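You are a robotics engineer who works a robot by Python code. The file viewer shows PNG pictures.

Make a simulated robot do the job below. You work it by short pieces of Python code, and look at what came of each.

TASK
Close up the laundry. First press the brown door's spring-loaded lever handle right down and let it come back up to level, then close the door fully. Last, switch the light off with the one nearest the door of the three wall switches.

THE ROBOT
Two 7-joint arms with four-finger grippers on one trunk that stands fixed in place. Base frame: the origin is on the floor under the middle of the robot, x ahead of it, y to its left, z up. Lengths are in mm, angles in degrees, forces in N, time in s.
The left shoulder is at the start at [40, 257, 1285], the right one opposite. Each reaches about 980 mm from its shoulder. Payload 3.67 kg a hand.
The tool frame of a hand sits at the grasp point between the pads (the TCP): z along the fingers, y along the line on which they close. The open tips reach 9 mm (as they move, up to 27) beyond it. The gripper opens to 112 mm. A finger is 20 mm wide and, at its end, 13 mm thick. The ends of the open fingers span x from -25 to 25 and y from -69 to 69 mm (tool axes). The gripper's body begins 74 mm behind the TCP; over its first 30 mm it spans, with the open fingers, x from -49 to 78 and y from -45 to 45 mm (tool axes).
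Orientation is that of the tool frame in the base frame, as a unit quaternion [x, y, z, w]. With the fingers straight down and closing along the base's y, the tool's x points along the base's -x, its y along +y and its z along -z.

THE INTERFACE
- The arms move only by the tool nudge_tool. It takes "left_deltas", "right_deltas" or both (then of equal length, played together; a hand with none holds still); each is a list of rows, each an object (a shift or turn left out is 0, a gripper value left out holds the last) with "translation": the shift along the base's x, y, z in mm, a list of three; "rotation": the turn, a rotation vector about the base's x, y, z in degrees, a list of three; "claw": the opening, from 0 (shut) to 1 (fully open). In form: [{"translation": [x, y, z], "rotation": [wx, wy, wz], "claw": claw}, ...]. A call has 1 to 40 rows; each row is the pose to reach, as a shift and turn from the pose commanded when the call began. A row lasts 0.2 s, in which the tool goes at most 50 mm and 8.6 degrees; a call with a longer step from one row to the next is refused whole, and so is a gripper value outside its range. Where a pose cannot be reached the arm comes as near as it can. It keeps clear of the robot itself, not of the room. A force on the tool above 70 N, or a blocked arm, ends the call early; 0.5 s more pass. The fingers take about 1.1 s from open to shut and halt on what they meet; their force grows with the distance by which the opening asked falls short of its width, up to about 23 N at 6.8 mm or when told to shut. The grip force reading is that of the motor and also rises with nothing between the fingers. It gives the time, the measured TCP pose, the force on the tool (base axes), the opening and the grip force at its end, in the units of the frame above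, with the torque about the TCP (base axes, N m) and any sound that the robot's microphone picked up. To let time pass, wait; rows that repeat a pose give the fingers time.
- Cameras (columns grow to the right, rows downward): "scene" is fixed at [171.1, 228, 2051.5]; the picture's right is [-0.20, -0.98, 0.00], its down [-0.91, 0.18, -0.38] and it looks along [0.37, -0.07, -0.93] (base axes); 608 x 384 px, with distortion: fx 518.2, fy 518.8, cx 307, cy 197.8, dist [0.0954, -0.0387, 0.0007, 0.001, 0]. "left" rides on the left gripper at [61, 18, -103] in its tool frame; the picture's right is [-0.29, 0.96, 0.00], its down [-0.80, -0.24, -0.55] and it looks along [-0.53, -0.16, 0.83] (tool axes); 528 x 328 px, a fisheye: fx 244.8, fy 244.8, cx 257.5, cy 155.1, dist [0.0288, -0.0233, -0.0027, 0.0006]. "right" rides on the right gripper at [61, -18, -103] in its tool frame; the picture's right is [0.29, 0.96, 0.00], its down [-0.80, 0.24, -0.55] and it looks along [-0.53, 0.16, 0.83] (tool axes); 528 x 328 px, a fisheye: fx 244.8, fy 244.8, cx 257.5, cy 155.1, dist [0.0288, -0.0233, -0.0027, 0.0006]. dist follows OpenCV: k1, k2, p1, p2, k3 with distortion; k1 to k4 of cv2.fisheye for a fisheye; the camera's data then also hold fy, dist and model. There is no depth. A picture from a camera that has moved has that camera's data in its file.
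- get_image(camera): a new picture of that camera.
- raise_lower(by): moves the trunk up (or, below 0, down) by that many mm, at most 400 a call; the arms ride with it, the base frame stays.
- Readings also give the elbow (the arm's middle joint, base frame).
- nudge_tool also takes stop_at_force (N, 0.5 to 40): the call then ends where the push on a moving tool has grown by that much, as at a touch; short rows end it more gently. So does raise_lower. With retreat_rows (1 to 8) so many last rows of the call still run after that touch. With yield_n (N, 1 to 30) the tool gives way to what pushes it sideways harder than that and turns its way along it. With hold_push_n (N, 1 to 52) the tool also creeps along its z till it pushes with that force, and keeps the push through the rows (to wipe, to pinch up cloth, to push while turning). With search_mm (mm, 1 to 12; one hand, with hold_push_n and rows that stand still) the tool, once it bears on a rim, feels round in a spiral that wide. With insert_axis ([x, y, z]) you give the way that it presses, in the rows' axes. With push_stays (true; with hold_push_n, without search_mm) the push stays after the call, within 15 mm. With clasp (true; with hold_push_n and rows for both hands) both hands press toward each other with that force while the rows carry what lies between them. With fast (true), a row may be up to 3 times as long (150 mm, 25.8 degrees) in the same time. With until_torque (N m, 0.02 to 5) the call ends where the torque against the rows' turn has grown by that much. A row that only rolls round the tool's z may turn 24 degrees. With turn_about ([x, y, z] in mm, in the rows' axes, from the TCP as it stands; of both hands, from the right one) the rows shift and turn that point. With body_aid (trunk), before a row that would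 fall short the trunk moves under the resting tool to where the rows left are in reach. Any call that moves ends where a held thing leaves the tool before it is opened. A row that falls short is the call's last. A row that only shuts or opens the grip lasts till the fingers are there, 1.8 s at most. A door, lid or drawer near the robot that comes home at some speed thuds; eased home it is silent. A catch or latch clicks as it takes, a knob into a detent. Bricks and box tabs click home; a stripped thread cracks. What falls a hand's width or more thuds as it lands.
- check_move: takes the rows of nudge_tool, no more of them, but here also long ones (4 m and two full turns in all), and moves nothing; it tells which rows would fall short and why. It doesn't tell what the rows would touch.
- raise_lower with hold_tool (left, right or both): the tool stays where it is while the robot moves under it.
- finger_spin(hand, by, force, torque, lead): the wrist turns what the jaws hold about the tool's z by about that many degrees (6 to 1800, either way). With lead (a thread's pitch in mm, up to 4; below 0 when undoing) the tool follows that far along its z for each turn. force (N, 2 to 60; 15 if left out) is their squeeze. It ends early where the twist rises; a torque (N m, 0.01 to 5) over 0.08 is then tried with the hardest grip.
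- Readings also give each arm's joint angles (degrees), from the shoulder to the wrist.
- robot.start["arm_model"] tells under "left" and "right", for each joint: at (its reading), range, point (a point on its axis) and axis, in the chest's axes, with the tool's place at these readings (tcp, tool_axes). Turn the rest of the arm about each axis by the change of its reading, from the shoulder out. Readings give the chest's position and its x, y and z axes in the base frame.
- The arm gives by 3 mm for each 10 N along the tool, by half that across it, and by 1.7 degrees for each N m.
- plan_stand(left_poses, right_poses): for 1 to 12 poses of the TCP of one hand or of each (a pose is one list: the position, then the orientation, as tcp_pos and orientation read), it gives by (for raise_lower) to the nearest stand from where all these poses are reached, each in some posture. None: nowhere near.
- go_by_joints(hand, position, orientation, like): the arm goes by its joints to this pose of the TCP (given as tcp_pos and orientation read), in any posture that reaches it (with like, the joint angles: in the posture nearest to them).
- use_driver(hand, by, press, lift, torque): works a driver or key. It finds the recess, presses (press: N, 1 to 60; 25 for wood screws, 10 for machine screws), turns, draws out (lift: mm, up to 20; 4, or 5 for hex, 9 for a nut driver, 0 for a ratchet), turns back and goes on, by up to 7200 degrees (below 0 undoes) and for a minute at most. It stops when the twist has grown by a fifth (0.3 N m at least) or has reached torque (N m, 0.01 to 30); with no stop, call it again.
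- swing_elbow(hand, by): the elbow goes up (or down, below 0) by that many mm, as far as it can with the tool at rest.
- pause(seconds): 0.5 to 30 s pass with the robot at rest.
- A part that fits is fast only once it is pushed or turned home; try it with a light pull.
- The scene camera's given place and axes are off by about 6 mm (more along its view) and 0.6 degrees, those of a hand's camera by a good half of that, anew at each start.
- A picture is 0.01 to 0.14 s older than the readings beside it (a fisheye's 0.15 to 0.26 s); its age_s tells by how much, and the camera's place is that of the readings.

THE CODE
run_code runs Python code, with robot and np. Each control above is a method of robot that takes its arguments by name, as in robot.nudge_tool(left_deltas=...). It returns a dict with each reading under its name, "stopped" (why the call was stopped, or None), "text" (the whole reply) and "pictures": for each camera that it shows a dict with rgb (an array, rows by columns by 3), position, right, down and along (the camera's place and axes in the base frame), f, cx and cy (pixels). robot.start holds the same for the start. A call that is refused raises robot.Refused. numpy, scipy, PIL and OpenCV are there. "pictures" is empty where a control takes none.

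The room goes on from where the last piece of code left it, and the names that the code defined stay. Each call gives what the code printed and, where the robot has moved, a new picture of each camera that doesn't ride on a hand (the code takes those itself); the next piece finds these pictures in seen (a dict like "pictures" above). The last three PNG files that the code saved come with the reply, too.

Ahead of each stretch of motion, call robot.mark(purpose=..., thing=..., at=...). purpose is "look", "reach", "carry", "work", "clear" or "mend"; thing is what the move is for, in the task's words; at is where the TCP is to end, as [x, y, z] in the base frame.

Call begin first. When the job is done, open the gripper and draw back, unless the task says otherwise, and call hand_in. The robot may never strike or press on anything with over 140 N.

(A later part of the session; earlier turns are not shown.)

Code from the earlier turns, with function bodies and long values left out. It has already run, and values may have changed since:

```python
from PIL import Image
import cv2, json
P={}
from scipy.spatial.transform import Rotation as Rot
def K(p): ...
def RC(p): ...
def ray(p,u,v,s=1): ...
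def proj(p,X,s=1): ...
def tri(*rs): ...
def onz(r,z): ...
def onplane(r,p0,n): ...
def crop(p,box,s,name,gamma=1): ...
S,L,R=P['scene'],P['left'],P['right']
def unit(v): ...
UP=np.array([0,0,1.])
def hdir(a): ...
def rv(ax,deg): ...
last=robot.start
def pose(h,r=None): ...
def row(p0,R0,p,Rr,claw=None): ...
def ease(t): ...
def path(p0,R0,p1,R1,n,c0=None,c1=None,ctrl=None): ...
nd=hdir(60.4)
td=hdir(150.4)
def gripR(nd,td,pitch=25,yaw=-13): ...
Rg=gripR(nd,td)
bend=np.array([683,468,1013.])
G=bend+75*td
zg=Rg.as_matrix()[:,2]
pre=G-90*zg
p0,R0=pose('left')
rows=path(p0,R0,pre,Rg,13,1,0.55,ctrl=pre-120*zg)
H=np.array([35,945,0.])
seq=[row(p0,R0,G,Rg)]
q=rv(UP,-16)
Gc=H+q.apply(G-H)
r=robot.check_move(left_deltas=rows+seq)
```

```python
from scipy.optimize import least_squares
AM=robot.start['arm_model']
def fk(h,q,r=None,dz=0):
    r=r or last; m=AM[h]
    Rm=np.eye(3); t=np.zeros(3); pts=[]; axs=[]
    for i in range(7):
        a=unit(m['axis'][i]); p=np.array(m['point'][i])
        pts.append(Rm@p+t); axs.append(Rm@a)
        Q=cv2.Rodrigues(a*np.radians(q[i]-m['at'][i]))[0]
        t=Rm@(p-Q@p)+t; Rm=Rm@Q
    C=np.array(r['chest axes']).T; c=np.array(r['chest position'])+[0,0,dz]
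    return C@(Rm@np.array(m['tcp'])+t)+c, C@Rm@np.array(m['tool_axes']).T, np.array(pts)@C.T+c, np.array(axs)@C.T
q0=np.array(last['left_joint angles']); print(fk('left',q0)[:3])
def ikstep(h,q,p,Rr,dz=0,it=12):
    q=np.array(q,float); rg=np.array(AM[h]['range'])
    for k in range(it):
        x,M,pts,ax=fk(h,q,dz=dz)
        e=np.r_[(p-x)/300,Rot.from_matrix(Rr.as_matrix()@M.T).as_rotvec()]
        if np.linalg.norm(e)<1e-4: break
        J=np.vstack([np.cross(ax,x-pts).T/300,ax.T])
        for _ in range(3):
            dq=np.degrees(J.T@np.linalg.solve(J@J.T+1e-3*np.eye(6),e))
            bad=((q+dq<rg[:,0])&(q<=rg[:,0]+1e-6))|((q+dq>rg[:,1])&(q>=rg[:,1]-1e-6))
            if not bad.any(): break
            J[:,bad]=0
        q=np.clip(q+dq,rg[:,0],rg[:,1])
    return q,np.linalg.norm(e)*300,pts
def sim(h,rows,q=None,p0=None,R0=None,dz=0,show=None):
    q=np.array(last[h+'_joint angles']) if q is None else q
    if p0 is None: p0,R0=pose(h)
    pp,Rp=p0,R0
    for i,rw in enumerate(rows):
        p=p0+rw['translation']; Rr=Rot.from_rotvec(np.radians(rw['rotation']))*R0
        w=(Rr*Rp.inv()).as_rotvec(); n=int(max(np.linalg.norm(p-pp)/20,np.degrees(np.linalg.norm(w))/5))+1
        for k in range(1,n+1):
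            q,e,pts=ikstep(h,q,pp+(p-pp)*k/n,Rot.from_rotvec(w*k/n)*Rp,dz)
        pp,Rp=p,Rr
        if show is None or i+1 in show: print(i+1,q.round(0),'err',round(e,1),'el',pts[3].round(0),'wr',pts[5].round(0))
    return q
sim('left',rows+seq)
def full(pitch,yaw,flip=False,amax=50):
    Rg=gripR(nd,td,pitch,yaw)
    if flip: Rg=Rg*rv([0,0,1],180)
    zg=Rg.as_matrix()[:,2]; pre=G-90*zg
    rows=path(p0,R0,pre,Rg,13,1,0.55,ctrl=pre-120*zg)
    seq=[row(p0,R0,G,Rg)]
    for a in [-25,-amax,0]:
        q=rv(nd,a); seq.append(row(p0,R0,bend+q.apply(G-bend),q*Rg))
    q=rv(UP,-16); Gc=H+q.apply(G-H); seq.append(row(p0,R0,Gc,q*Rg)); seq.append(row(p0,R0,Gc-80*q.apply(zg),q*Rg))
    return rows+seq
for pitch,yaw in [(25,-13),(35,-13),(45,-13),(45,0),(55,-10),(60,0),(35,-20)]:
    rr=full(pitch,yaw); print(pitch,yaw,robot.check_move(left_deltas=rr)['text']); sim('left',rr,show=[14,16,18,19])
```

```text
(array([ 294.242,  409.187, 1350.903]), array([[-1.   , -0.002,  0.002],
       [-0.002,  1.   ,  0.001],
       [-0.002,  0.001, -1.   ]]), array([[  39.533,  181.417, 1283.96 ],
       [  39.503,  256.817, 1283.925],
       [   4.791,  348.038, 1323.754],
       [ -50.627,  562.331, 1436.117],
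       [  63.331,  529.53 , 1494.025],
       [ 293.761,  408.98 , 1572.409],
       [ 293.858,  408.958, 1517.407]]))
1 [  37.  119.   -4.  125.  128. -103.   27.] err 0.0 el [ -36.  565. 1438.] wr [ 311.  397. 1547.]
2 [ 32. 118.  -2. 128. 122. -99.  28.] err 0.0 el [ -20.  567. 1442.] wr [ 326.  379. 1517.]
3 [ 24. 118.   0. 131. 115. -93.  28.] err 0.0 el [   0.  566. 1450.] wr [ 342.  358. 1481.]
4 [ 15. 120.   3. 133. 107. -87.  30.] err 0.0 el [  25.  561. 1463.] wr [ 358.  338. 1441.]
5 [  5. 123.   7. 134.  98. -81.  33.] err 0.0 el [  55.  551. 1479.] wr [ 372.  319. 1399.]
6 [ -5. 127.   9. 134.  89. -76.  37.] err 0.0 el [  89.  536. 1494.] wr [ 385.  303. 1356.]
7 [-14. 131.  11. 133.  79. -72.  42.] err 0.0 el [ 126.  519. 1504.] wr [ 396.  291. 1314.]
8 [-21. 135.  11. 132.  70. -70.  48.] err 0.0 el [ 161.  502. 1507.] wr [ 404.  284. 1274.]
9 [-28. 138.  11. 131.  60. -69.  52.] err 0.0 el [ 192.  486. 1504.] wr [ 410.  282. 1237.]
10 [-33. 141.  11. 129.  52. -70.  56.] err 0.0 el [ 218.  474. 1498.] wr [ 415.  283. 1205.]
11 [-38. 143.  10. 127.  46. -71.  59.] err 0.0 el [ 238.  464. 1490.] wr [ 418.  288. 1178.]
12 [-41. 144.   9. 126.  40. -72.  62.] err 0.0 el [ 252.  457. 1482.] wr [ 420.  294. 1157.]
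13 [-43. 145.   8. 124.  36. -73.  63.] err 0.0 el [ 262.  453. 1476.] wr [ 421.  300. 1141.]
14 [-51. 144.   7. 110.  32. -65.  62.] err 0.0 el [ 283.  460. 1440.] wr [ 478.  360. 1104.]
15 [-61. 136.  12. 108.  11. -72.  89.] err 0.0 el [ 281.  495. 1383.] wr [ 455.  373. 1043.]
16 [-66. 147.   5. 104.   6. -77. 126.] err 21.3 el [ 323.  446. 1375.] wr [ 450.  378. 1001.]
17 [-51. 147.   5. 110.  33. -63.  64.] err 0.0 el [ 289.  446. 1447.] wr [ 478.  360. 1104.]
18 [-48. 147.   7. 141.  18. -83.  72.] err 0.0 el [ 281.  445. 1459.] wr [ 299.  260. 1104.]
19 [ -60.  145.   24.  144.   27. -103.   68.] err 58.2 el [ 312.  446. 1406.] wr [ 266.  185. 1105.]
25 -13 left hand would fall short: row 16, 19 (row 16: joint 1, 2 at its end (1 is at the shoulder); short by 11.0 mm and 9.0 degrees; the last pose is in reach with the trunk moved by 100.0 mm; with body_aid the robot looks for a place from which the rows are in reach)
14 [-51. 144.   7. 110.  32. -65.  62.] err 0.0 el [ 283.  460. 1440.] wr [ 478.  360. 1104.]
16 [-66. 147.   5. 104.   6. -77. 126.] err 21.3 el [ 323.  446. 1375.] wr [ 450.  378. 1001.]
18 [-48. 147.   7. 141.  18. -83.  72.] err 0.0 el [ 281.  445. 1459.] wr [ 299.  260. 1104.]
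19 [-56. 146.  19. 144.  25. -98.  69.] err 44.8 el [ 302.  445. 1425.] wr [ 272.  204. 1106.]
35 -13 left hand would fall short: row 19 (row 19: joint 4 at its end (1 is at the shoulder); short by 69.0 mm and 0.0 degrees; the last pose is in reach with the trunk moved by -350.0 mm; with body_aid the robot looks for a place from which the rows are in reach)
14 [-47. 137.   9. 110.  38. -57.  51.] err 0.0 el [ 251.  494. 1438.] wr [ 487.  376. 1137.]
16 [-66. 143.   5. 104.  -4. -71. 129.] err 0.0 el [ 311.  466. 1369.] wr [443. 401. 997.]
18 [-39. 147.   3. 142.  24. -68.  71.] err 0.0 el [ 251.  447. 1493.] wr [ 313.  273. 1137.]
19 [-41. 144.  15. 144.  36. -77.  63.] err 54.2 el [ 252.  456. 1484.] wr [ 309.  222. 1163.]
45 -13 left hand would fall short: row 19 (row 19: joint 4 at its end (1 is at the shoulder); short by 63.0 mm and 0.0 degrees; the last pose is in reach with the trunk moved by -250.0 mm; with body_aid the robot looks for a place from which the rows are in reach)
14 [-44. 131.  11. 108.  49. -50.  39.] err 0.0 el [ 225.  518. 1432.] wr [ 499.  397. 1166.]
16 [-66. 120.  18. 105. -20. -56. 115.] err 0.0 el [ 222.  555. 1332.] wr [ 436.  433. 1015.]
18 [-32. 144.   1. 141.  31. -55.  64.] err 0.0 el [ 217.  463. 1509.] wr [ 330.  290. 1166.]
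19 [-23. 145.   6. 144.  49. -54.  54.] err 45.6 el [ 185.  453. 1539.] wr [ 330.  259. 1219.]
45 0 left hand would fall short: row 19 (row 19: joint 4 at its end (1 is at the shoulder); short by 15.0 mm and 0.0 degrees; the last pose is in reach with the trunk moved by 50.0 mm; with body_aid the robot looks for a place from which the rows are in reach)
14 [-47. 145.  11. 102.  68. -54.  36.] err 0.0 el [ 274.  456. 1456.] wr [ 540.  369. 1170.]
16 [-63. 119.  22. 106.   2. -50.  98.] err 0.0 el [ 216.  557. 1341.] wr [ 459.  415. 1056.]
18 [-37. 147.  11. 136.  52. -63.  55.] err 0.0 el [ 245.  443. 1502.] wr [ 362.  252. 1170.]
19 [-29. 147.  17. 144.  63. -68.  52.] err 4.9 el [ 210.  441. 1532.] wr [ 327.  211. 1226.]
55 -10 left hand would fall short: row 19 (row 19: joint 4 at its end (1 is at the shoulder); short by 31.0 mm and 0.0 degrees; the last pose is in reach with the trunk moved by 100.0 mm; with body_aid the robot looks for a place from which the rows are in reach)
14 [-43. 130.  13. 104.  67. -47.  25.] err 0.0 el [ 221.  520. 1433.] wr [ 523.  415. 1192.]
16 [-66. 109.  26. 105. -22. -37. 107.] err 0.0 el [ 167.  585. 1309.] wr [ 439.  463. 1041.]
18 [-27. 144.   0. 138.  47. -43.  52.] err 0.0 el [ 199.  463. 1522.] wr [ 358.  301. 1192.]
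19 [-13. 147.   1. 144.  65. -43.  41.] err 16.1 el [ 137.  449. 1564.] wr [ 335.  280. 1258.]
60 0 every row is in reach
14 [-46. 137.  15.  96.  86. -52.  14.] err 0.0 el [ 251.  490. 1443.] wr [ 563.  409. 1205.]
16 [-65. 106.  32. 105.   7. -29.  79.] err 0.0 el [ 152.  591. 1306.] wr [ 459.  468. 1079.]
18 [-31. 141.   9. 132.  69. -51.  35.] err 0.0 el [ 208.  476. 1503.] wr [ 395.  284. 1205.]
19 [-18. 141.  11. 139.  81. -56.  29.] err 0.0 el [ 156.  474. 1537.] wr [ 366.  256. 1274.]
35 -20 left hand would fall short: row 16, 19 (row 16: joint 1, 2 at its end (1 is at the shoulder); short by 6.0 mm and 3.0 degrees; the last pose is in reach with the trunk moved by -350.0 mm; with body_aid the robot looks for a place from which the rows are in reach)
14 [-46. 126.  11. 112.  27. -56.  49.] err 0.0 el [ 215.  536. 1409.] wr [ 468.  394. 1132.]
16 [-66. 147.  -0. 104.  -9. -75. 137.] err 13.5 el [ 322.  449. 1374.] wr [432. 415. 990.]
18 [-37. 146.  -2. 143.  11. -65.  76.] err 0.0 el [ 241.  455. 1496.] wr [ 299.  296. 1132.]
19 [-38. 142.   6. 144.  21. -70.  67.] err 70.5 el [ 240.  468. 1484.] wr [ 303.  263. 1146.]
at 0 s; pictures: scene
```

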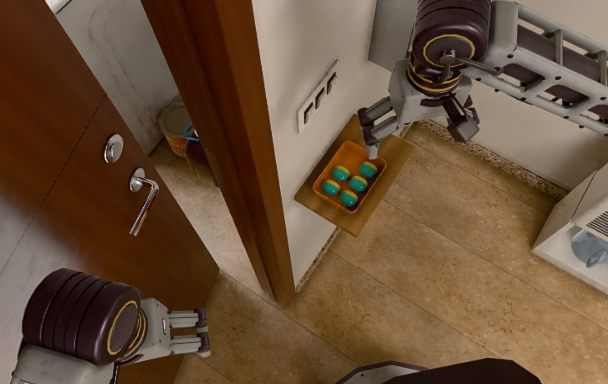

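```python
def postures(h,p,Rr,n=150,seed=0):
    rg=np.array(AM[h]['range']); rng=np.random.default_rng(seed); out=[]
    for i in range(n):
        q=rng.uniform(rg[:,0]+10,rg[:,1]-10)
        q,e,pts=ikstep(h,q,p,Rr,it=40)
        if e<0.5: out.append((q,pts))
    return out
Rg=gripR(nd,td,15,-10); zg=Rg.as_matrix()[:,2]; pre=G-90*zg
ps=postures('left',pre,Rg)
ps.sort(key=lambda a:a[1][3][2])
for q,pts in ps:
    dev=0;low=9999
    for s in np.linspace(0,1,11):
        x=fk('left',q0+(q-q0)*s)[0]; dev=max(dev,np.linalg.norm(np.cross(x-p0,unit(pre-p0)))); low=min(low,x[2])
    print(q.round(0),pts[3].round(0),round(dev),round(low))
```

```text
[ -2.  -2.   3. 121. -54. -62. -41.] [ 58. 249. 931.] 125 1036
[ -2.  -9.   7. 121. -56. -56. -46.] [ 62. 205. 936.] 143 1036
[ -2. -10.   7. 121. -56. -56. -46.] [ 62. 201. 936.] 145 1036
[ -1. -11.   7. 121. 123.  55. 133.] [ 63. 195. 937.] 302 1036
[ -2.  13.  -4. 121. -48. -72. -32.] [ 59. 336. 941.] 98 1036
[ -0. -17.  11. 121. 122.  50. 129.] [ 70. 158. 946.] 302 1036
[ -0. -17.  11. 121. -58. -50. -51.] [ 70. 157. 947.] 165 1036
[ -0. -18.  11. 121. -59. -49. -52.] [ 71. 152. 948.] 168 1036
[  0. -21.  13. 121. 121.  47. 127.] [ 74. 139. 953.] 302 1036
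[  1. -22.  13. 121. -59. -46. -54.] [ 75. 132. 956.] 179 1036
[  1. -22.  13. 121. -59. -46. -54.] [ 75. 132. 956.] 179 1036
[  1. -22.  13. 121. 121.  46. 126.] [ 75. 132. 956.] 302 1036
[  1. -22.  13. 121. -59. -46. -54.] [ 76. 131. 956.] 180 1036
[  1. -23.  14. 121. 120.  46. 126.] [ 76. 129. 957.] 302 1036
[ -1.  23.  -8. 121. -43. -78. -26.] [ 65. 388. 957.] 89 1036
[  1. -23.  14. 121. -60. -46. -55.] [ 77. 127. 958.] 182 1036
[ -1.  25.  -9. 121. 138.  79. 155.] [ 66. 398. 962.] 293 1036
[  1.  34. -14. 121. -37. -85. -18.] [ 78. 446. 989.] 89 1036
[  2.  37. -16. 121. -35. -87. -16.] [ 82. 460. 999.] 90 1036
[  3.  39. -18. 121. 146.  88. 165.] [  85.  470. 1006.] 286 1036
[  4.  41. -19. 121. 147.  89. 167.] [  89.  480. 1015.] 284 1036
[  4.  42. -20. 121. -32. -89. -12.] [  90.  483. 1017.] 94 1036
[  5.  43. -21. 121. -32. -90. -12.] [  92.  486. 1021.] 95 1036
[  6.  45. -23. 121. -30. -91.  -9.] [  97.  497. 1032.] 97 1036
[  7.  47. -24. 121. 151.  92. 172.] [ 100.  504. 1039.] 280 1036
[ 10.  51. -29. 121. -26. -93.  -5.] [ 109.  520. 1059.] 104 1036
[ 28.  63. -50. 121. -15. -98.   8.] [ 143.  557. 1130.] 123 1036
[ 35.  65. -58. 121. -12. -99.  12.] [ 153.  563. 1151.] 128 1036
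[ 35.  65. -59. 121. -12. -99.  12.] [ 153.  564. 1152.] 128 1036
[ 35.  65. -59. 121. -12. -99.  12.] [ 154.  564. 1152.] 128 1036
[  64.   68.  -90.  121.   -3. -100.   22.] [ 184.  571. 1213.] 135 1036
[  64.   68.  -91.  121.   -3. -100.   22.] [ 184.  571. 1213.] 135 1036
[  80.   67. -108.  121.    2. -100.   28.] [ 200.  569. 1245.] 130 1036
[ 103.   61. -134.  121.   11.  -99.   38.] [ 230.  553. 1305.] 104 1028
[ 106.   59. -138.  121.   13.  -99.   40.] [ 236.  548. 1316.] 99 1025
[ 109.   58. -141.  121.   15.  -98.   43.] [ 242.  543. 1327.] 94 1022
[ 110.   57. -142.  121.   15.  -98.   43.] [ 244.  541. 1331.] 92 1021
[ 111.   56. -143.  121. -164.   98. -136.] [ 245.  539. 1334.] 258 945
[ 111.   56. -143.  121. -164.   98. -136.] [ 245.  539. 1334.] 258 945
[ 111.   56. -144.  121.   16.  -98.   44.] [ 247.  538. 1337.] 89 1019
[ 111.   56. -144.  121. -164.   98. -136.] [ 247.  537. 1337.] 260 944
[ 112.   55. -146.  121. -163.   97. -135.] [ 250.  535. 1342.] 264 943
[ 113.   54. -147.  121. -162.   97. -134.] [ 252.  532. 1346.] 268 942
[ 113.   54. -147.  121. -162.   97. -134.] [ 252.  532. 1346.] 268 942
[ 114.   54. -147.  121.   18.  -97.   46.] [ 252.  531. 1347.] 84 1016
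[-66. 126.  32. 121.  19. -97.  47.] [ 253.  530. 1349.] 102 1036
[-66. 126.  32. 121.  19. -97.  47.] [ 253.  530. 1349.] 102 1036
[-66. 126.  32. 121.  19. -97.  47.] [ 253.  530. 1349.] 102 1036
[-66. 126.  32. 121.  19. -97.  47.] [ 253.  530. 1349.] 102 1036
[ -66.  126.   32.  121. -161.   97. -133.] [ 253.  530. 1349.] 316 992
[ -66.  126.   32.  121. -161.   97. -133.] [ 253.  530. 1349.] 316 992
[ -66.  126.   32.  121. -161.   97. -133.] [ 253.  530. 1349.] 316 992
[ -66.  126.   32.  121. -161.   97. -133.] [ 253.  530. 1349.] 316 992
[-66. 126.  32. 121.  19. -97.  47.] [ 254.  530. 1350.] 102 1036
[ -66.  127.   32.  121. -161.   97. -133.] [ 255.  528. 1352.] 315 992
[ -61.  132.   26.  121. -157.   95. -128.] [ 267.  511. 1375.] 310 994
[ -61.  132.   26.  121. -157.   95. -128.] [ 267.  511. 1375.] 310 994
[ -59.  135.   23.  121. -155.   94. -125.] [ 276.  497. 1391.] 307 996
[-59. 136.  22. 121.  26. -93.  56.] [ 278.  493. 1395.] 112 1036
[-55. 145.  15. 121.  32. -89.  63.] [ 295.  454. 1426.] 119 1036
[ -54.  146.   14.  121. -147.   89. -116.] [ 298.  447. 1431.] 300 1001
[-54. 147.  14. 121.  34. -88.  65.] [ 300.  442. 1434.] 120 1036
[-54. 147.  14. 121.  34. -88.  65.] [ 300.  442. 1434.] 120 1036
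[-54. 147.  14. 121.  34. -88.  65.] [ 300.  442. 1434.] 120 1036
at 0 s; pictures: none, as the robot has not moved
```

```python
ql,e,_=ikstep('left',[1,34,-14,121,-37,-85,-18],pre,Rg)
for s in np.linspace(0,1,11):
    x,M,pts,ax=fk('left',q0+(ql-q0)*s)
    J=np.array([565,235]); segs=np.linspace(pts[5],x+20*M[:,2],12)
    print(round(s,1),x.round(0),'z',M[:,2].round(2),'door',round(799-x@nd),'jamb',np.linalg.norm(segs[:,:2]-J,axis=1).min().round(0),'el',pts[3].round(0),'wall',round((790-pts[3][0]-pts[3][1])/1.414),'wr',pts[5].round(0))
rr=full(15,-10)[13:]
rr2=[row(pre,Rg,p0+w['translation'],Rot.from_rotvec(np.radians(w['rotation']))*R0) for w in rr]
sim('left',rr2,q=ql,p0=pre,R0=Rg)
```

```text
0.0 [ 294.  409. 1351.] z [ 0.  0. -1.] door 298 jamb 322.0 el [ -51.  562. 1436.] wall 197 wr [ 294.  409. 1572.]
0.1 [ 351.  443. 1312.] z [ 0.09  0.11 -0.99] door 241 jamb 298.0 el [ -11.  585. 1404.] wall 153 wr [ 331.  419. 1532.]
0.2 [ 405.  469. 1273.] z [ 0.19  0.2  -0.96] door 191 jamb 276.0 el [  25.  600. 1364.] wall 116 wr [ 364.  424. 1485.]
0.3 [ 455.  487. 1233.] z [ 0.28  0.29 -0.92] door 151 jamb 255.0 el [  57.  608. 1319.] wall 89 wr [ 393.  423. 1435.]
0.4 [ 498.  497. 1193.] z [ 0.37  0.36 -0.85] door 121 jamb 235.0 el [  82.  607. 1269.] wall 72 wr [ 416.  416. 1382.]
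0.5 [ 533.  501. 1156.] z [ 0.46  0.43 -0.78] door 100 jamb 215.0 el [ 100.  598. 1217.] wall 65 wr [ 432.  404. 1328.]
0.6 [ 559.  498. 1122.] z [ 0.53  0.5  -0.69] door 90 jamb 195.0 el [ 110.  582. 1165.] wall 70 wr [ 443.  387. 1274.]
0.7 [ 575.  489. 1092.] z [ 0.58  0.56 -0.59] door 90 jamb 176.0 el [ 112.  557. 1114.] wall 85 wr [ 446.  365. 1223.]
0.8 [ 580.  476. 1067.] z [ 0.61  0.62 -0.48] door 98 jamb 159.0 el [ 107.  526. 1066.] wall 111 wr [ 444.  338. 1174.]
0.9 [ 575.  459. 1048.] z [ 0.63  0.68 -0.37] door 116 jamb 144.0 el [  95.  489. 1024.] wall 145 wr [ 436.  308. 1130.]
1.0 [ 562.  438. 1036.] z [ 0.62  0.74 -0.25] door 140 jamb 133.0 el [ 78. 447. 989.] wall 188 wr [ 424.  274. 1092.]
1 [  6.  36. -12. 108. -33. -75. -16.] err 0.0 el [ 103.  457. 1000.] wr [ 480.  341. 1069.]
2 [  1.  30.  -8. 104. -44. -62.  12.] err 0.0 el [ 78. 430. 979.] wr [ 469.  347. 1016.]
3 [  2.  24.  -7.  96. -61. -52.  45.] err 0.0 el [ 80. 394. 961.] wr [478. 342. 962.]
4 [  6.  35. -11. 108. -33. -74. -17.] err 0.0 el [102. 453. 997.] wr [ 480.  341. 1069.]
5 [-20.  40. -15. 138. -41. -76. -14.] err 0.0 el [ -25.  474. 1013.] wr [ 296.  242. 1069.]
6 [-25.  34. -22. 144. -54. -81. -16.] err 14.9 el [ -60.  444. 1001.] wr [ 243.  192. 1077.]
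at 0 s; pictures: none, as the robot has not moved
```

```python
robot.mark(purpose='reach',thing="door's lever handle",at=[float(x) for x in pre])
last=robot.go_by_joints(hand='left',position=[float(x) for x in pre],orientation=[float(x) for x in Rg.as_quat()],like=[float(x) for x in ql])
print(last['text'])
def shot(c,name=None,s=3,gamma=.8):
    p=robot.get_image(camera=c)['pictures'][c]
    if name: crop(p,(0,0,p['rgb'].shape[1],p['rgb'].shape[0]),s,name,gamma)
    return p
L1=shot('left','a.png'); S1=shot('scene','b.png')
```

```text
time: 7.0
left_tcp_pos: [562.7, 438.5, 1036.2]
left_orientation: [0.254, 0.751, 0.569, 0.22]
left_contact_force: [0.0, -0.2, -0.6]
left_moment: [-0.01, -0.01, 0.0]
left_opening: 112.0
left_grip_force: 0.0
left_joint angles: [9.4, 50.7, -27.7, 121.8, -26.2, -93.9, -5.2]
left_elbow: [107.3, 522.5, 1057.0]
right_tcp_pos: [507.8, 14.1, 1403.4]
right_orientation: [0.0, 1.0, -0.001, -0.001]
right_contact_force: [0.0, 0.6, -0.7]
right_moment: [0.01, 0.01, -0.01]
right_opening: 111.9
right_grip_force: 0.1
right_joint angles: [118.2, 14.1, -77.9, 75.0, -66.6, 114.0, -111.2]
right_elbow: [341.8, -312.4, 1455.3]
trunk travel left (down, up): [-405.0, 108.0]
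chest position: [4.5, 2.2, 1283.2]
chest axes: [[1.0, 0.0, -0.0041], [0.0, 1.0, -0.0014], [0.0041, 0.0014, 1.0]]
at 7 s; pictures: scene, a.png, b.png
```

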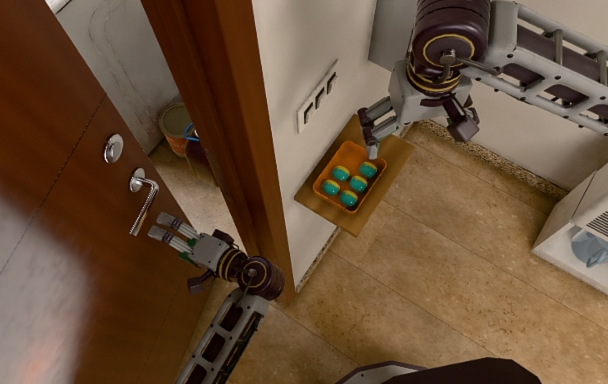

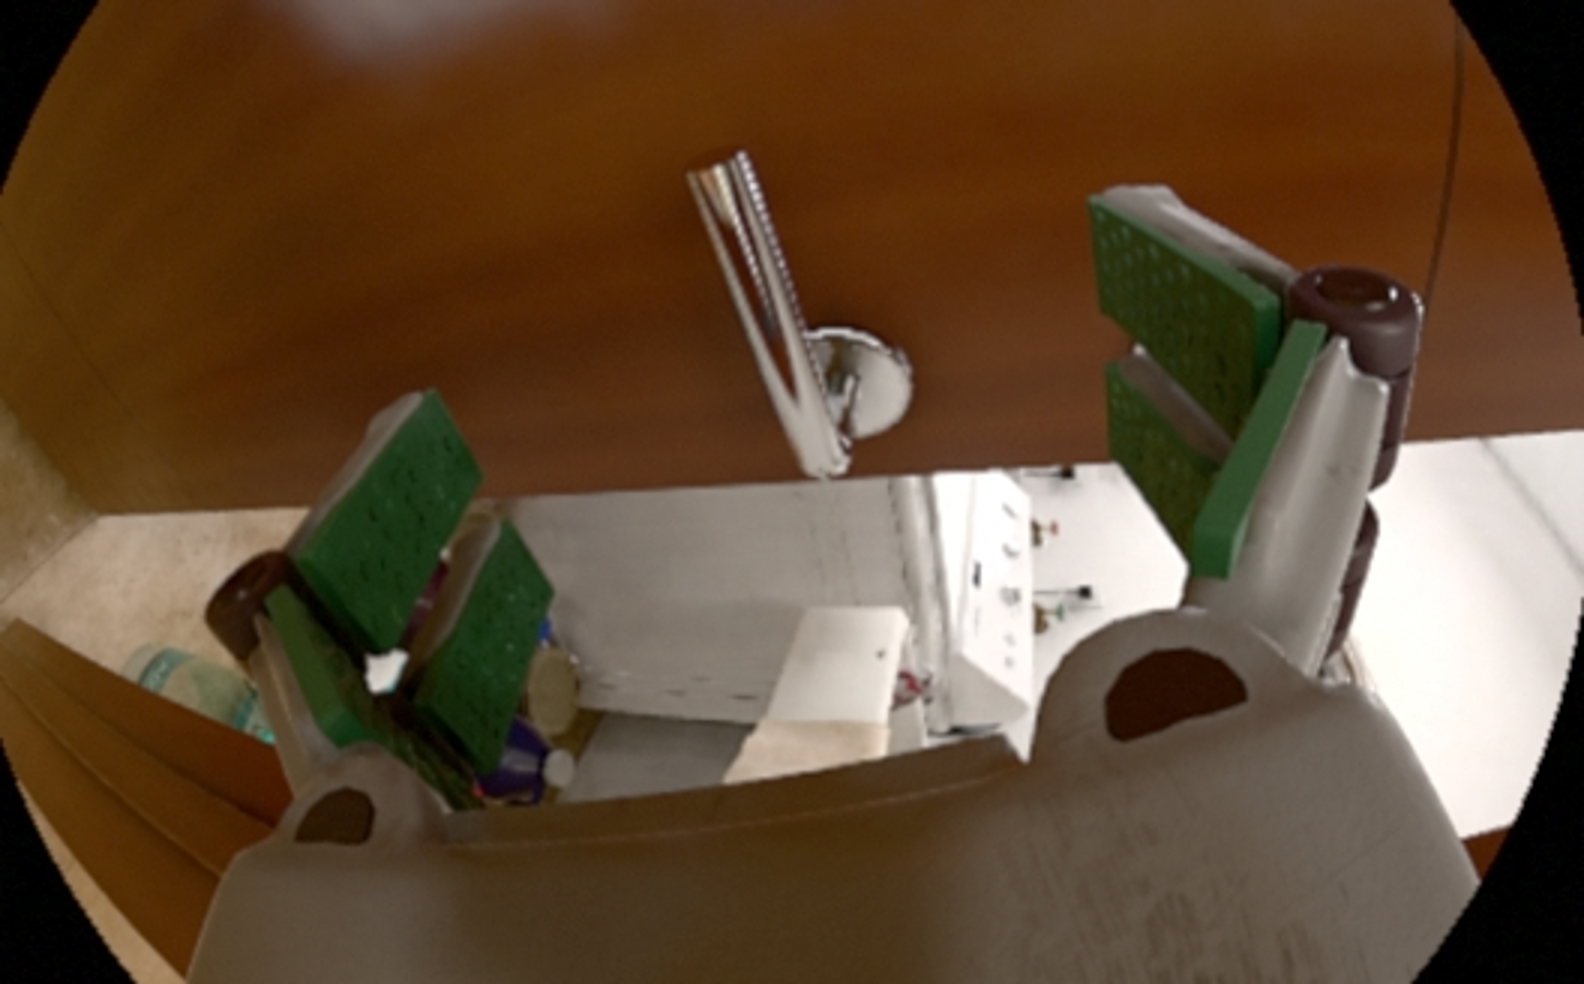

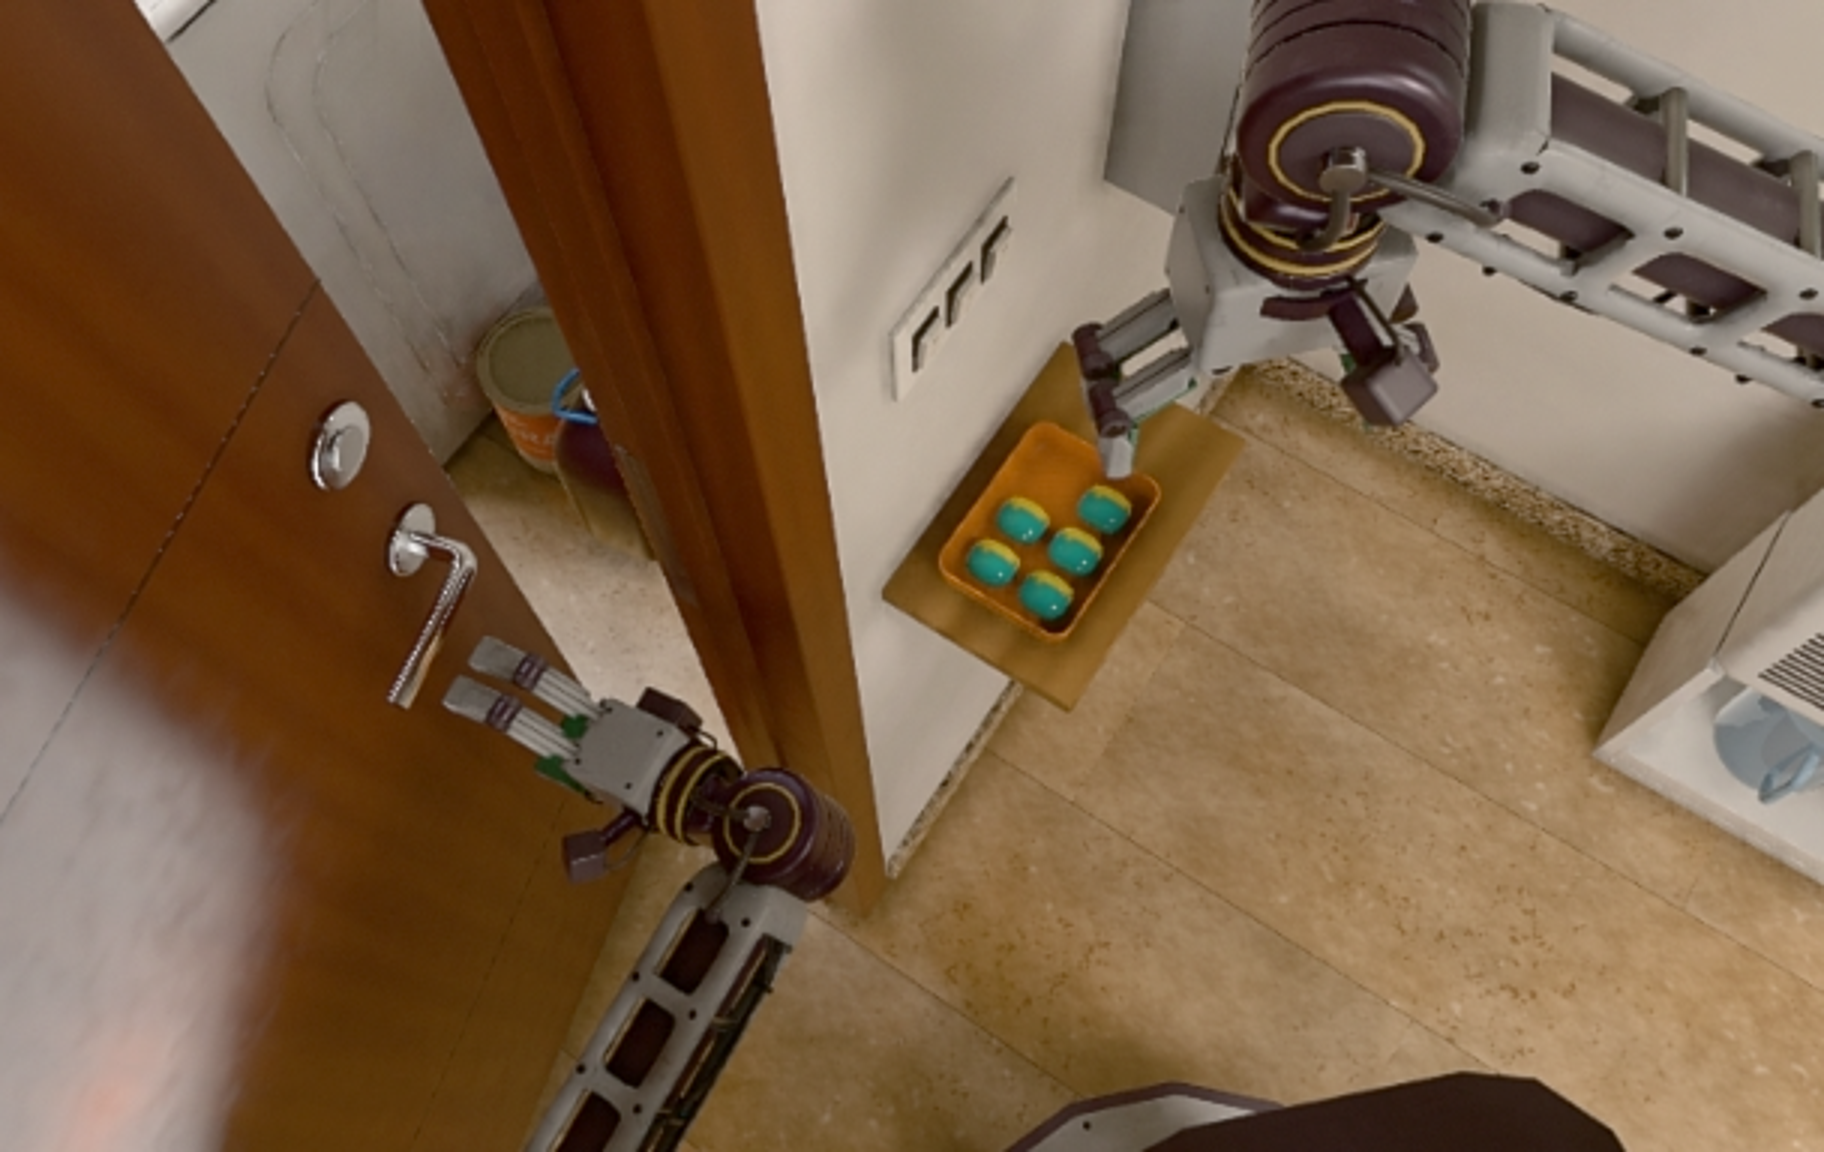

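```python
tipr=[ray(S,399,702,3),ray(L,305*12+462,145*12+205,12),ray(L1,716,164,3)]
benr=[ray(S,470,552,3),ray(L,305*12+240,145*12+635,12),ray(L1,829,460,3)]
rosr=[ray(S,413,539,3),ray(L,305*12+425,145*12+655,12),ray(L1,851,385,3)]
for nme,rs in [('tip',tipr),('bend',benr),('rose',rosr)]:
    for idx in [(0,1,2),(0,2),(1,2)]:
        X,e=tri(*[rs[i] for i in idx]); print(nme,idx,X,e,'t,n',round(X@td,1),round(X@nd,1))
p1,R1=pose('left')
print('fingertips in scene',proj(S1,[p1+R1.apply([x,65,9]) for x in (-25,-5,5,25)],3))
print('cam in scene',proj(S1,[L1['position'],R['position']],3))
print('fingertips in L1',proj(L1,[p1+R1.apply([x,y,9]) for y in (56,-56) for x in (-25,-5,5,25)],3))
print('foot',onz(ray(L1,100,516,3),8))
for q in [(500,499),(1000,467),(1500,436),(100,516)]:
    X=onplane(ray(L1,*q,3),799*nd,nd); print('edge',X,X@td)
crop(L1,(215,40,315,170),9,'a.png',.8);crop(S1,(120,190,220,300),9,'b.png',.8)
```

```text
tip (0, 1, 2) [ 586.503  522.526 1008.826] [5.8, 6.9, 2.1] t,n -251.9 744.0
tip (0, 2) [ 581.763  516.962 1010.659] [0.8, 0.8] t,n -250.5 736.9
tip (1, 2) [ 597.302  529.878 1002.545] [0.5, 0.5] t,n -257.6 755.8
bend (0, 1, 2) [ 688.679  467.492 1008.156] [7.1, 4.8, 2.6] t,n -367.9 746.6
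bend (0, 2) [ 686.058  464.677 1008.777] [4.6, 4.6] t,n -367.0 742.9
bend (1, 2) [ 693.286  471.816 1006.656] [0.3, 0.3] t,n -369.8 752.7
rose (0, 1, 2) [ 705.896  504.566 1011.182] [5.8, 6.3, 0.7] t,n -364.5 787.4
rose (0, 2) [ 702.896  500.414 1012.2  ] [2.1, 2.1] t,n -364.0 782.3
rose (1, 2) [ 713.144  509.308 1008.454] [2.6, 2.6] t,n -368.5 795.1
fingertips in scene [[470.839 617.275]
 [453.577 643.088]
 [444.851 656.121]
 [427.205 682.45 ]]
cam in scene [[ 560.915  823.471]
 [1354.513  379.992]]
fingertips in L1 [[1091.767  456.467]
 [1085.854  366.202]
 [1081.278  315.853]
 [1067.899  205.169]
 [ 558.133  582.444]
 [ 514.382  510.562]
 [ 491.103  470.714]
 [ 442.488  383.392]]
foot [781.728 480.154   8.   ]
edge [770.407 481.272 788.358] -432.1445337699651
edge [ 765.868  483.851 1062.812] -426.9238279938679
edge [ 765.275  484.188 1313.863] -426.2421408695707
edge [775.056 478.631  29.727] -437.49093134652765
at 7 s; pictures: a.png, b.png
```

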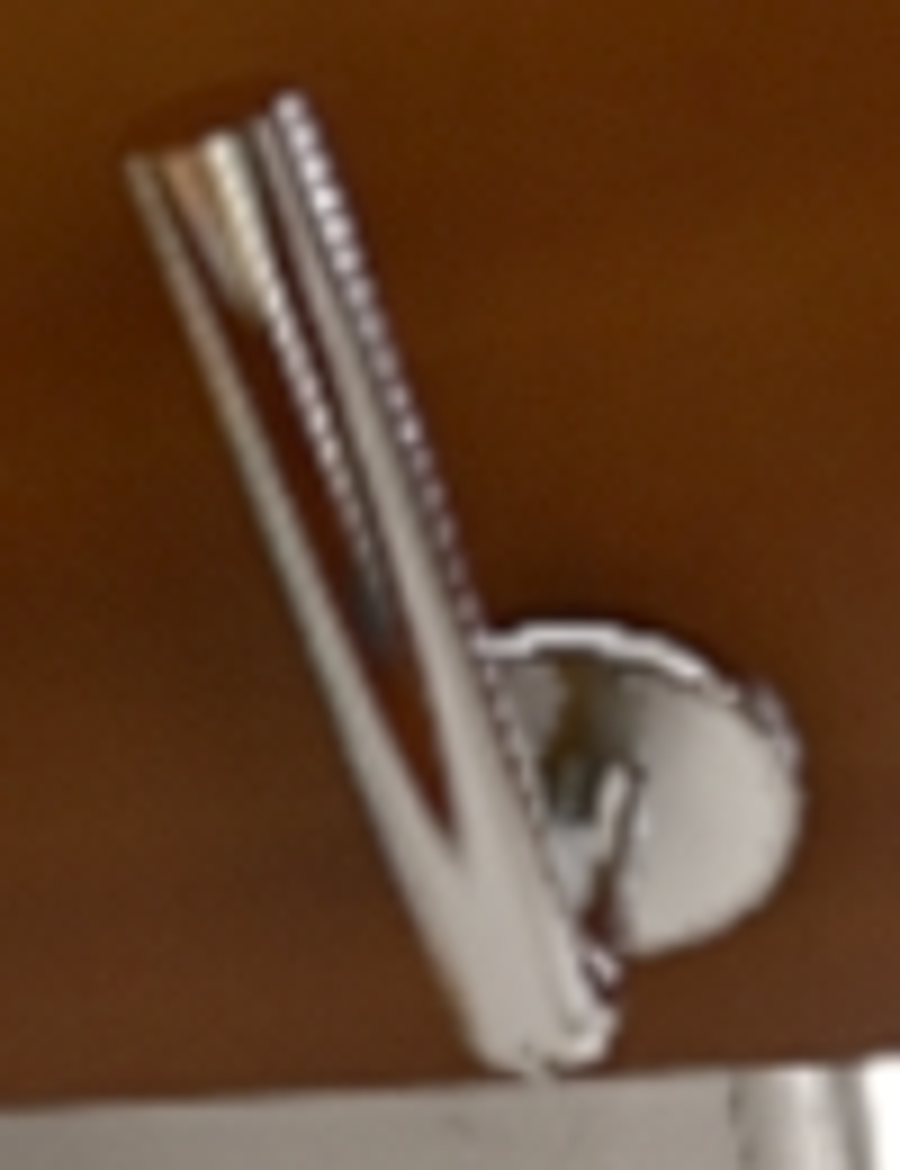

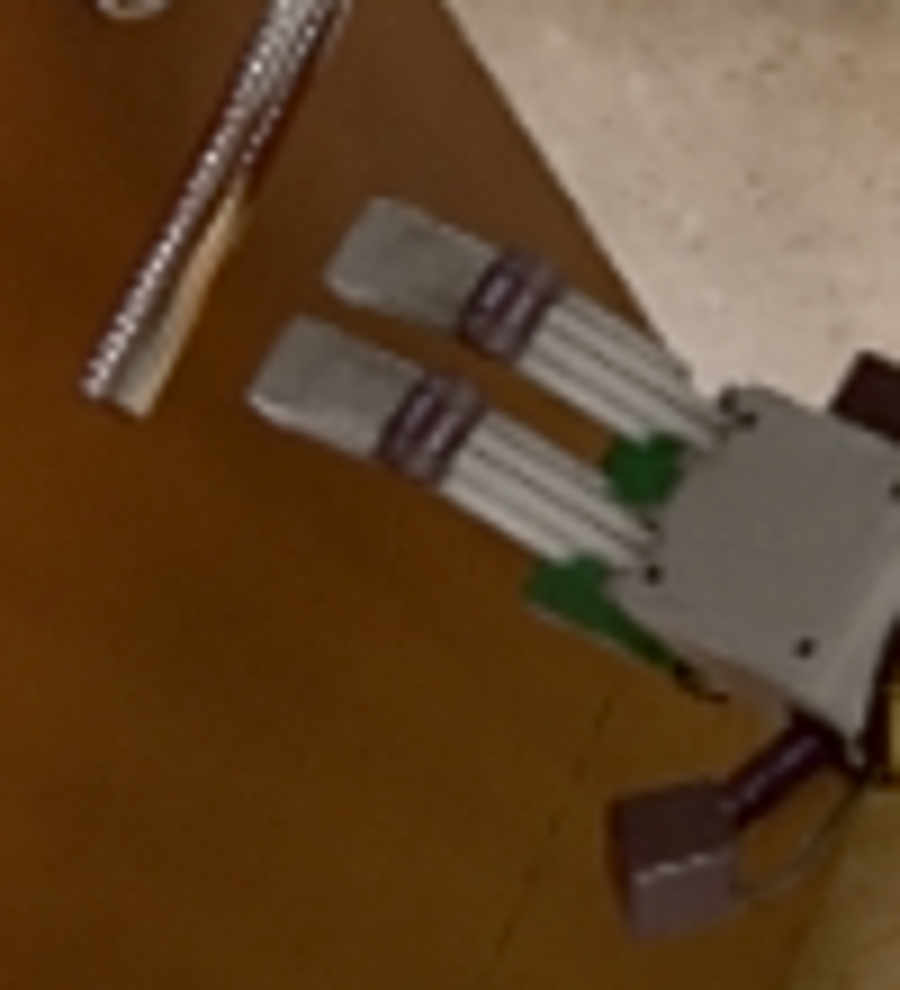

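```python
def corr(p,x):
    q=dict(p); M=RC(p); u,_,vt=np.linalg.svd(M); M=u@vt
    q['position']=np.array(p['position'])+M@x[:3]
    M=M@Rot.from_rotvec(np.radians(x[3:6])).as_matrix()
    q['right'],q['down'],q['along']=M.T
    return q
views={'S':(S,0),'L':(L,1),'L1':(L1,1),'R':(R,2)}
obs={'tip':[('S',399,702,3),('L',305*12+462,145*12+205,12),('L1',716,162,3),('R',1278,432,3)],
'bend':[('S',470,552,3),('L',305*12+240,145*12+635,12),('L1',829,460,3)],
'rose':[('S',413,539,3),('L',305*12+425,145*12+655,12),('L1',848,387,3)],
'foot':[('S',660,810,3),('L',877,281,3),('L1',100,516,3)],
'jamb':[('S',866,918,3),('L',735,225,3),('R',876,133,3)],
'jamb2':[('S',783,862,3),('L',788,250,3),('L1',17,617,3)],
'pl1':[('S',897,402,3),('R',915,515,3)],
'pl2':[('S',894,334,3),('R',938,606,3)],
'pl3':[('S',1014,180,3),('R',708,686,3)],
'sh1':[('S',882,596,3),('R',899,324,3),('L',651,547,3)],
'sh2':[('S',1072,710,3),('R',806,152,3)],
'sh4':[('S',1066,342,3),('R',640,447,3),('L',569,703,3)],
'pod1':[('S',993,563,3),('R',803,302,3)],
'pod2':[('S',1046,594,3),('R',776,253,3)],
'pod3':[('S',1105,509,3),('R',683,302,3)],
'deh':[('S',1593,752,3),('R',405,35,3),('L',351,377,3)]}
known=[(p1+R1.apply([x,65,9]),'S',u,v,3) for x,(u,v) in zip((-25,-5,5,25),[(486,636),(468,662),(459,676),(442,701)])]
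def res(x,verbose=False):
    V={k:corr(p,x[6*i:6*i+6]) for k,(p,i) in views.items()}; out=[]; pts={}
    for nme,ob in obs.items():
        rs=[ray(V[k],u,v,s) for k,u,v,s in ob]; X,_=tri(*rs)
        A=np.zeros((3,3));b=np.zeros(3)
        for (o,d),(k,*_) in zip(rs,ob):
            M=(np.eye(3)-np.outer(d,d))*(V[k]['f']/np.linalg.norm(X-o))**2;A+=M;b+=M@o
        X=np.linalg.solve(A,b); pts[nme]=X
        e=np.concatenate([(proj(V[k],X,s)[0]-[u,v])/s for k,u,v,s in ob]); out+=list(e/0.7)
        if verbose: print(nme,X.round(1),e.round(1),'t,n',round(X@td,1),round(X@nd,1))
    for X,k,u,v,s in known: out+=list((proj(V[k],X,s)[0]-[u,v])/s/1.5)
    sig=np.r_[[4,4,7,.5,.5,.5],[2,2,3,.25,.25,.25],[2,2,3,.25,.25,.25]]
    if verbose: return pts
    return np.r_[out,x/sig]
sol=least_squares(res,np.zeros(18),loss='soft_l1',f_scale=1.5,diff_step=None); cx=sol.x; print(cx.reshape(3,6)); PT=res(cx,True)
```

```text
[[-1.363 -3.093  3.594  0.336 -0.456  0.269]
 [ 0.234  1.009  0.134 -0.138 -0.162  0.245]
 [-1.281  0.085  0.809  0.02  -0.228 -0.017]]
tip [ 597.5  528.3 1003.2] [ 0.2  0.3  0.  -0.8  0.2 -0.  -0.5  0.7] t,n -258.5 754.5
bend [ 702.5  471.6 1003.5] [-0.6  0.8  0.7  0.5 -0.1  0.6] t,n -377.8 757.0
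rose [ 721.7  508.1 1005.2] [ 0.6 -0.  -0.4  0.9 -0.2 -0.6] t,n -376.6 798.3
foot [769.2 481.3  35.9] [-0.  -0.3 -0.9 -0.1 -0.  -0.7] t,n -431.1 798.4
jamb [581.8 241.7   3.1] [-0.3 -0.4 -0.4 -0.4 -0.1 -0.1] t,n -386.5 497.5
jamb2 [657.7 332.3  53.5] [0.2 1.1 0.2 0.9 0.6 0. ] t,n -407.7 613.8
pl1 [ 677.5  152.2 1158.6] [-0.  -0.2  0.1 -0.1] t,n -513.9 466.9
pl2 [ 677.7  152.2 1237.7] [-0.1  0.6 -0.3  0.5] t,n -514.1 467.0
pl3 [ 777.9   54.7 1232.9] [ 0.2 -0.3  0.2 -0.2] t,n -649.4 431.8
sh1 [656.8 174.8 888.8] [ 0.1 -0.2  0.  -0.8  0.6  0.5] t,n -484.7 476.4
sh2 [535.7  47.2 879.7] [-0.5 -0.5 -0.2 -0.7] t,n -442.5 305.7
sh4 [850.7 -22.8 900.2] [ 0.1 -0.1  0.2  0.3 -0.3 -0.4] t,n -750.9 400.4
pod1 [659.3  83.3 905.7] [ 0.  0. -0.  0.] t,n -532.1 398.1
pod2 [623.2  48.1 908.2] [0.1 0.2 0.  0.2] t,n -518.1 349.6
pod3 [689.9 -16.9 901.7] [-0.  -0.1  0.  -0.1] t,n -608.2 326.1
deh [ 603.  -744.6   28.2] [ 0.   0.2  0.1  0.5 -0.3 -0. ] t,n -892.1 -349.6
at 7 s; pictures: none, as the robot has not moved
```

```python
G=-297*td+754*nd+1004*UP
p1,R1=pose('left')
robot.mark(purpose='reach',thing="door's lever handle",at=[float(x) for x in G])
last=robot.nudge_tool(left_deltas=path(pre,Rg,G,Rg,7,1,0.33))
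def brief(r,h='left'):
    print('t',r['time'],'stopped',r['stopped'])
    print('\n'.join(l for l in r['text'].split('\n') if not l.startswith(('right_' if h=='left' else 'left_','chest','trunk','time'))))
brief(last)
L2=shot('left','a.png'); S2=shot('scene'); crop(S2,(100,150,230,290),7,'b.png',.8)
print(G,proj(corr(L2,cx[6:12]),[PT['tip'],PT['bend'],PT['rose'],G],3))
```

```text
t 8.7 stopped None
left_tcp_pos: [630.1, 508.0, 1003.1]
left_orientation: [0.252, 0.753, 0.567, 0.22]
left_contact_force: [0.4, 0.1, -0.3]
left_moment: [0.03, -0.02, 0.01]
left_opening: 37.3
left_grip_force: 0.1
left_joint angles: [14.2, 49.5, -26.3, 105.7, -23.8, -80.5, -3.8]
left_elbow: [128.2, 513.0, 1061.0]
left joints allow a turn about the tool's z of: [190.0, -220.0]
[ 630.672  508.898 1004.   ] [[697.757 236.948]
 [874.761 664.169]
 [898.069 531.792]
 [782.939 440.072]]
at 9 s; pictures: scene, a.png, b.png
```

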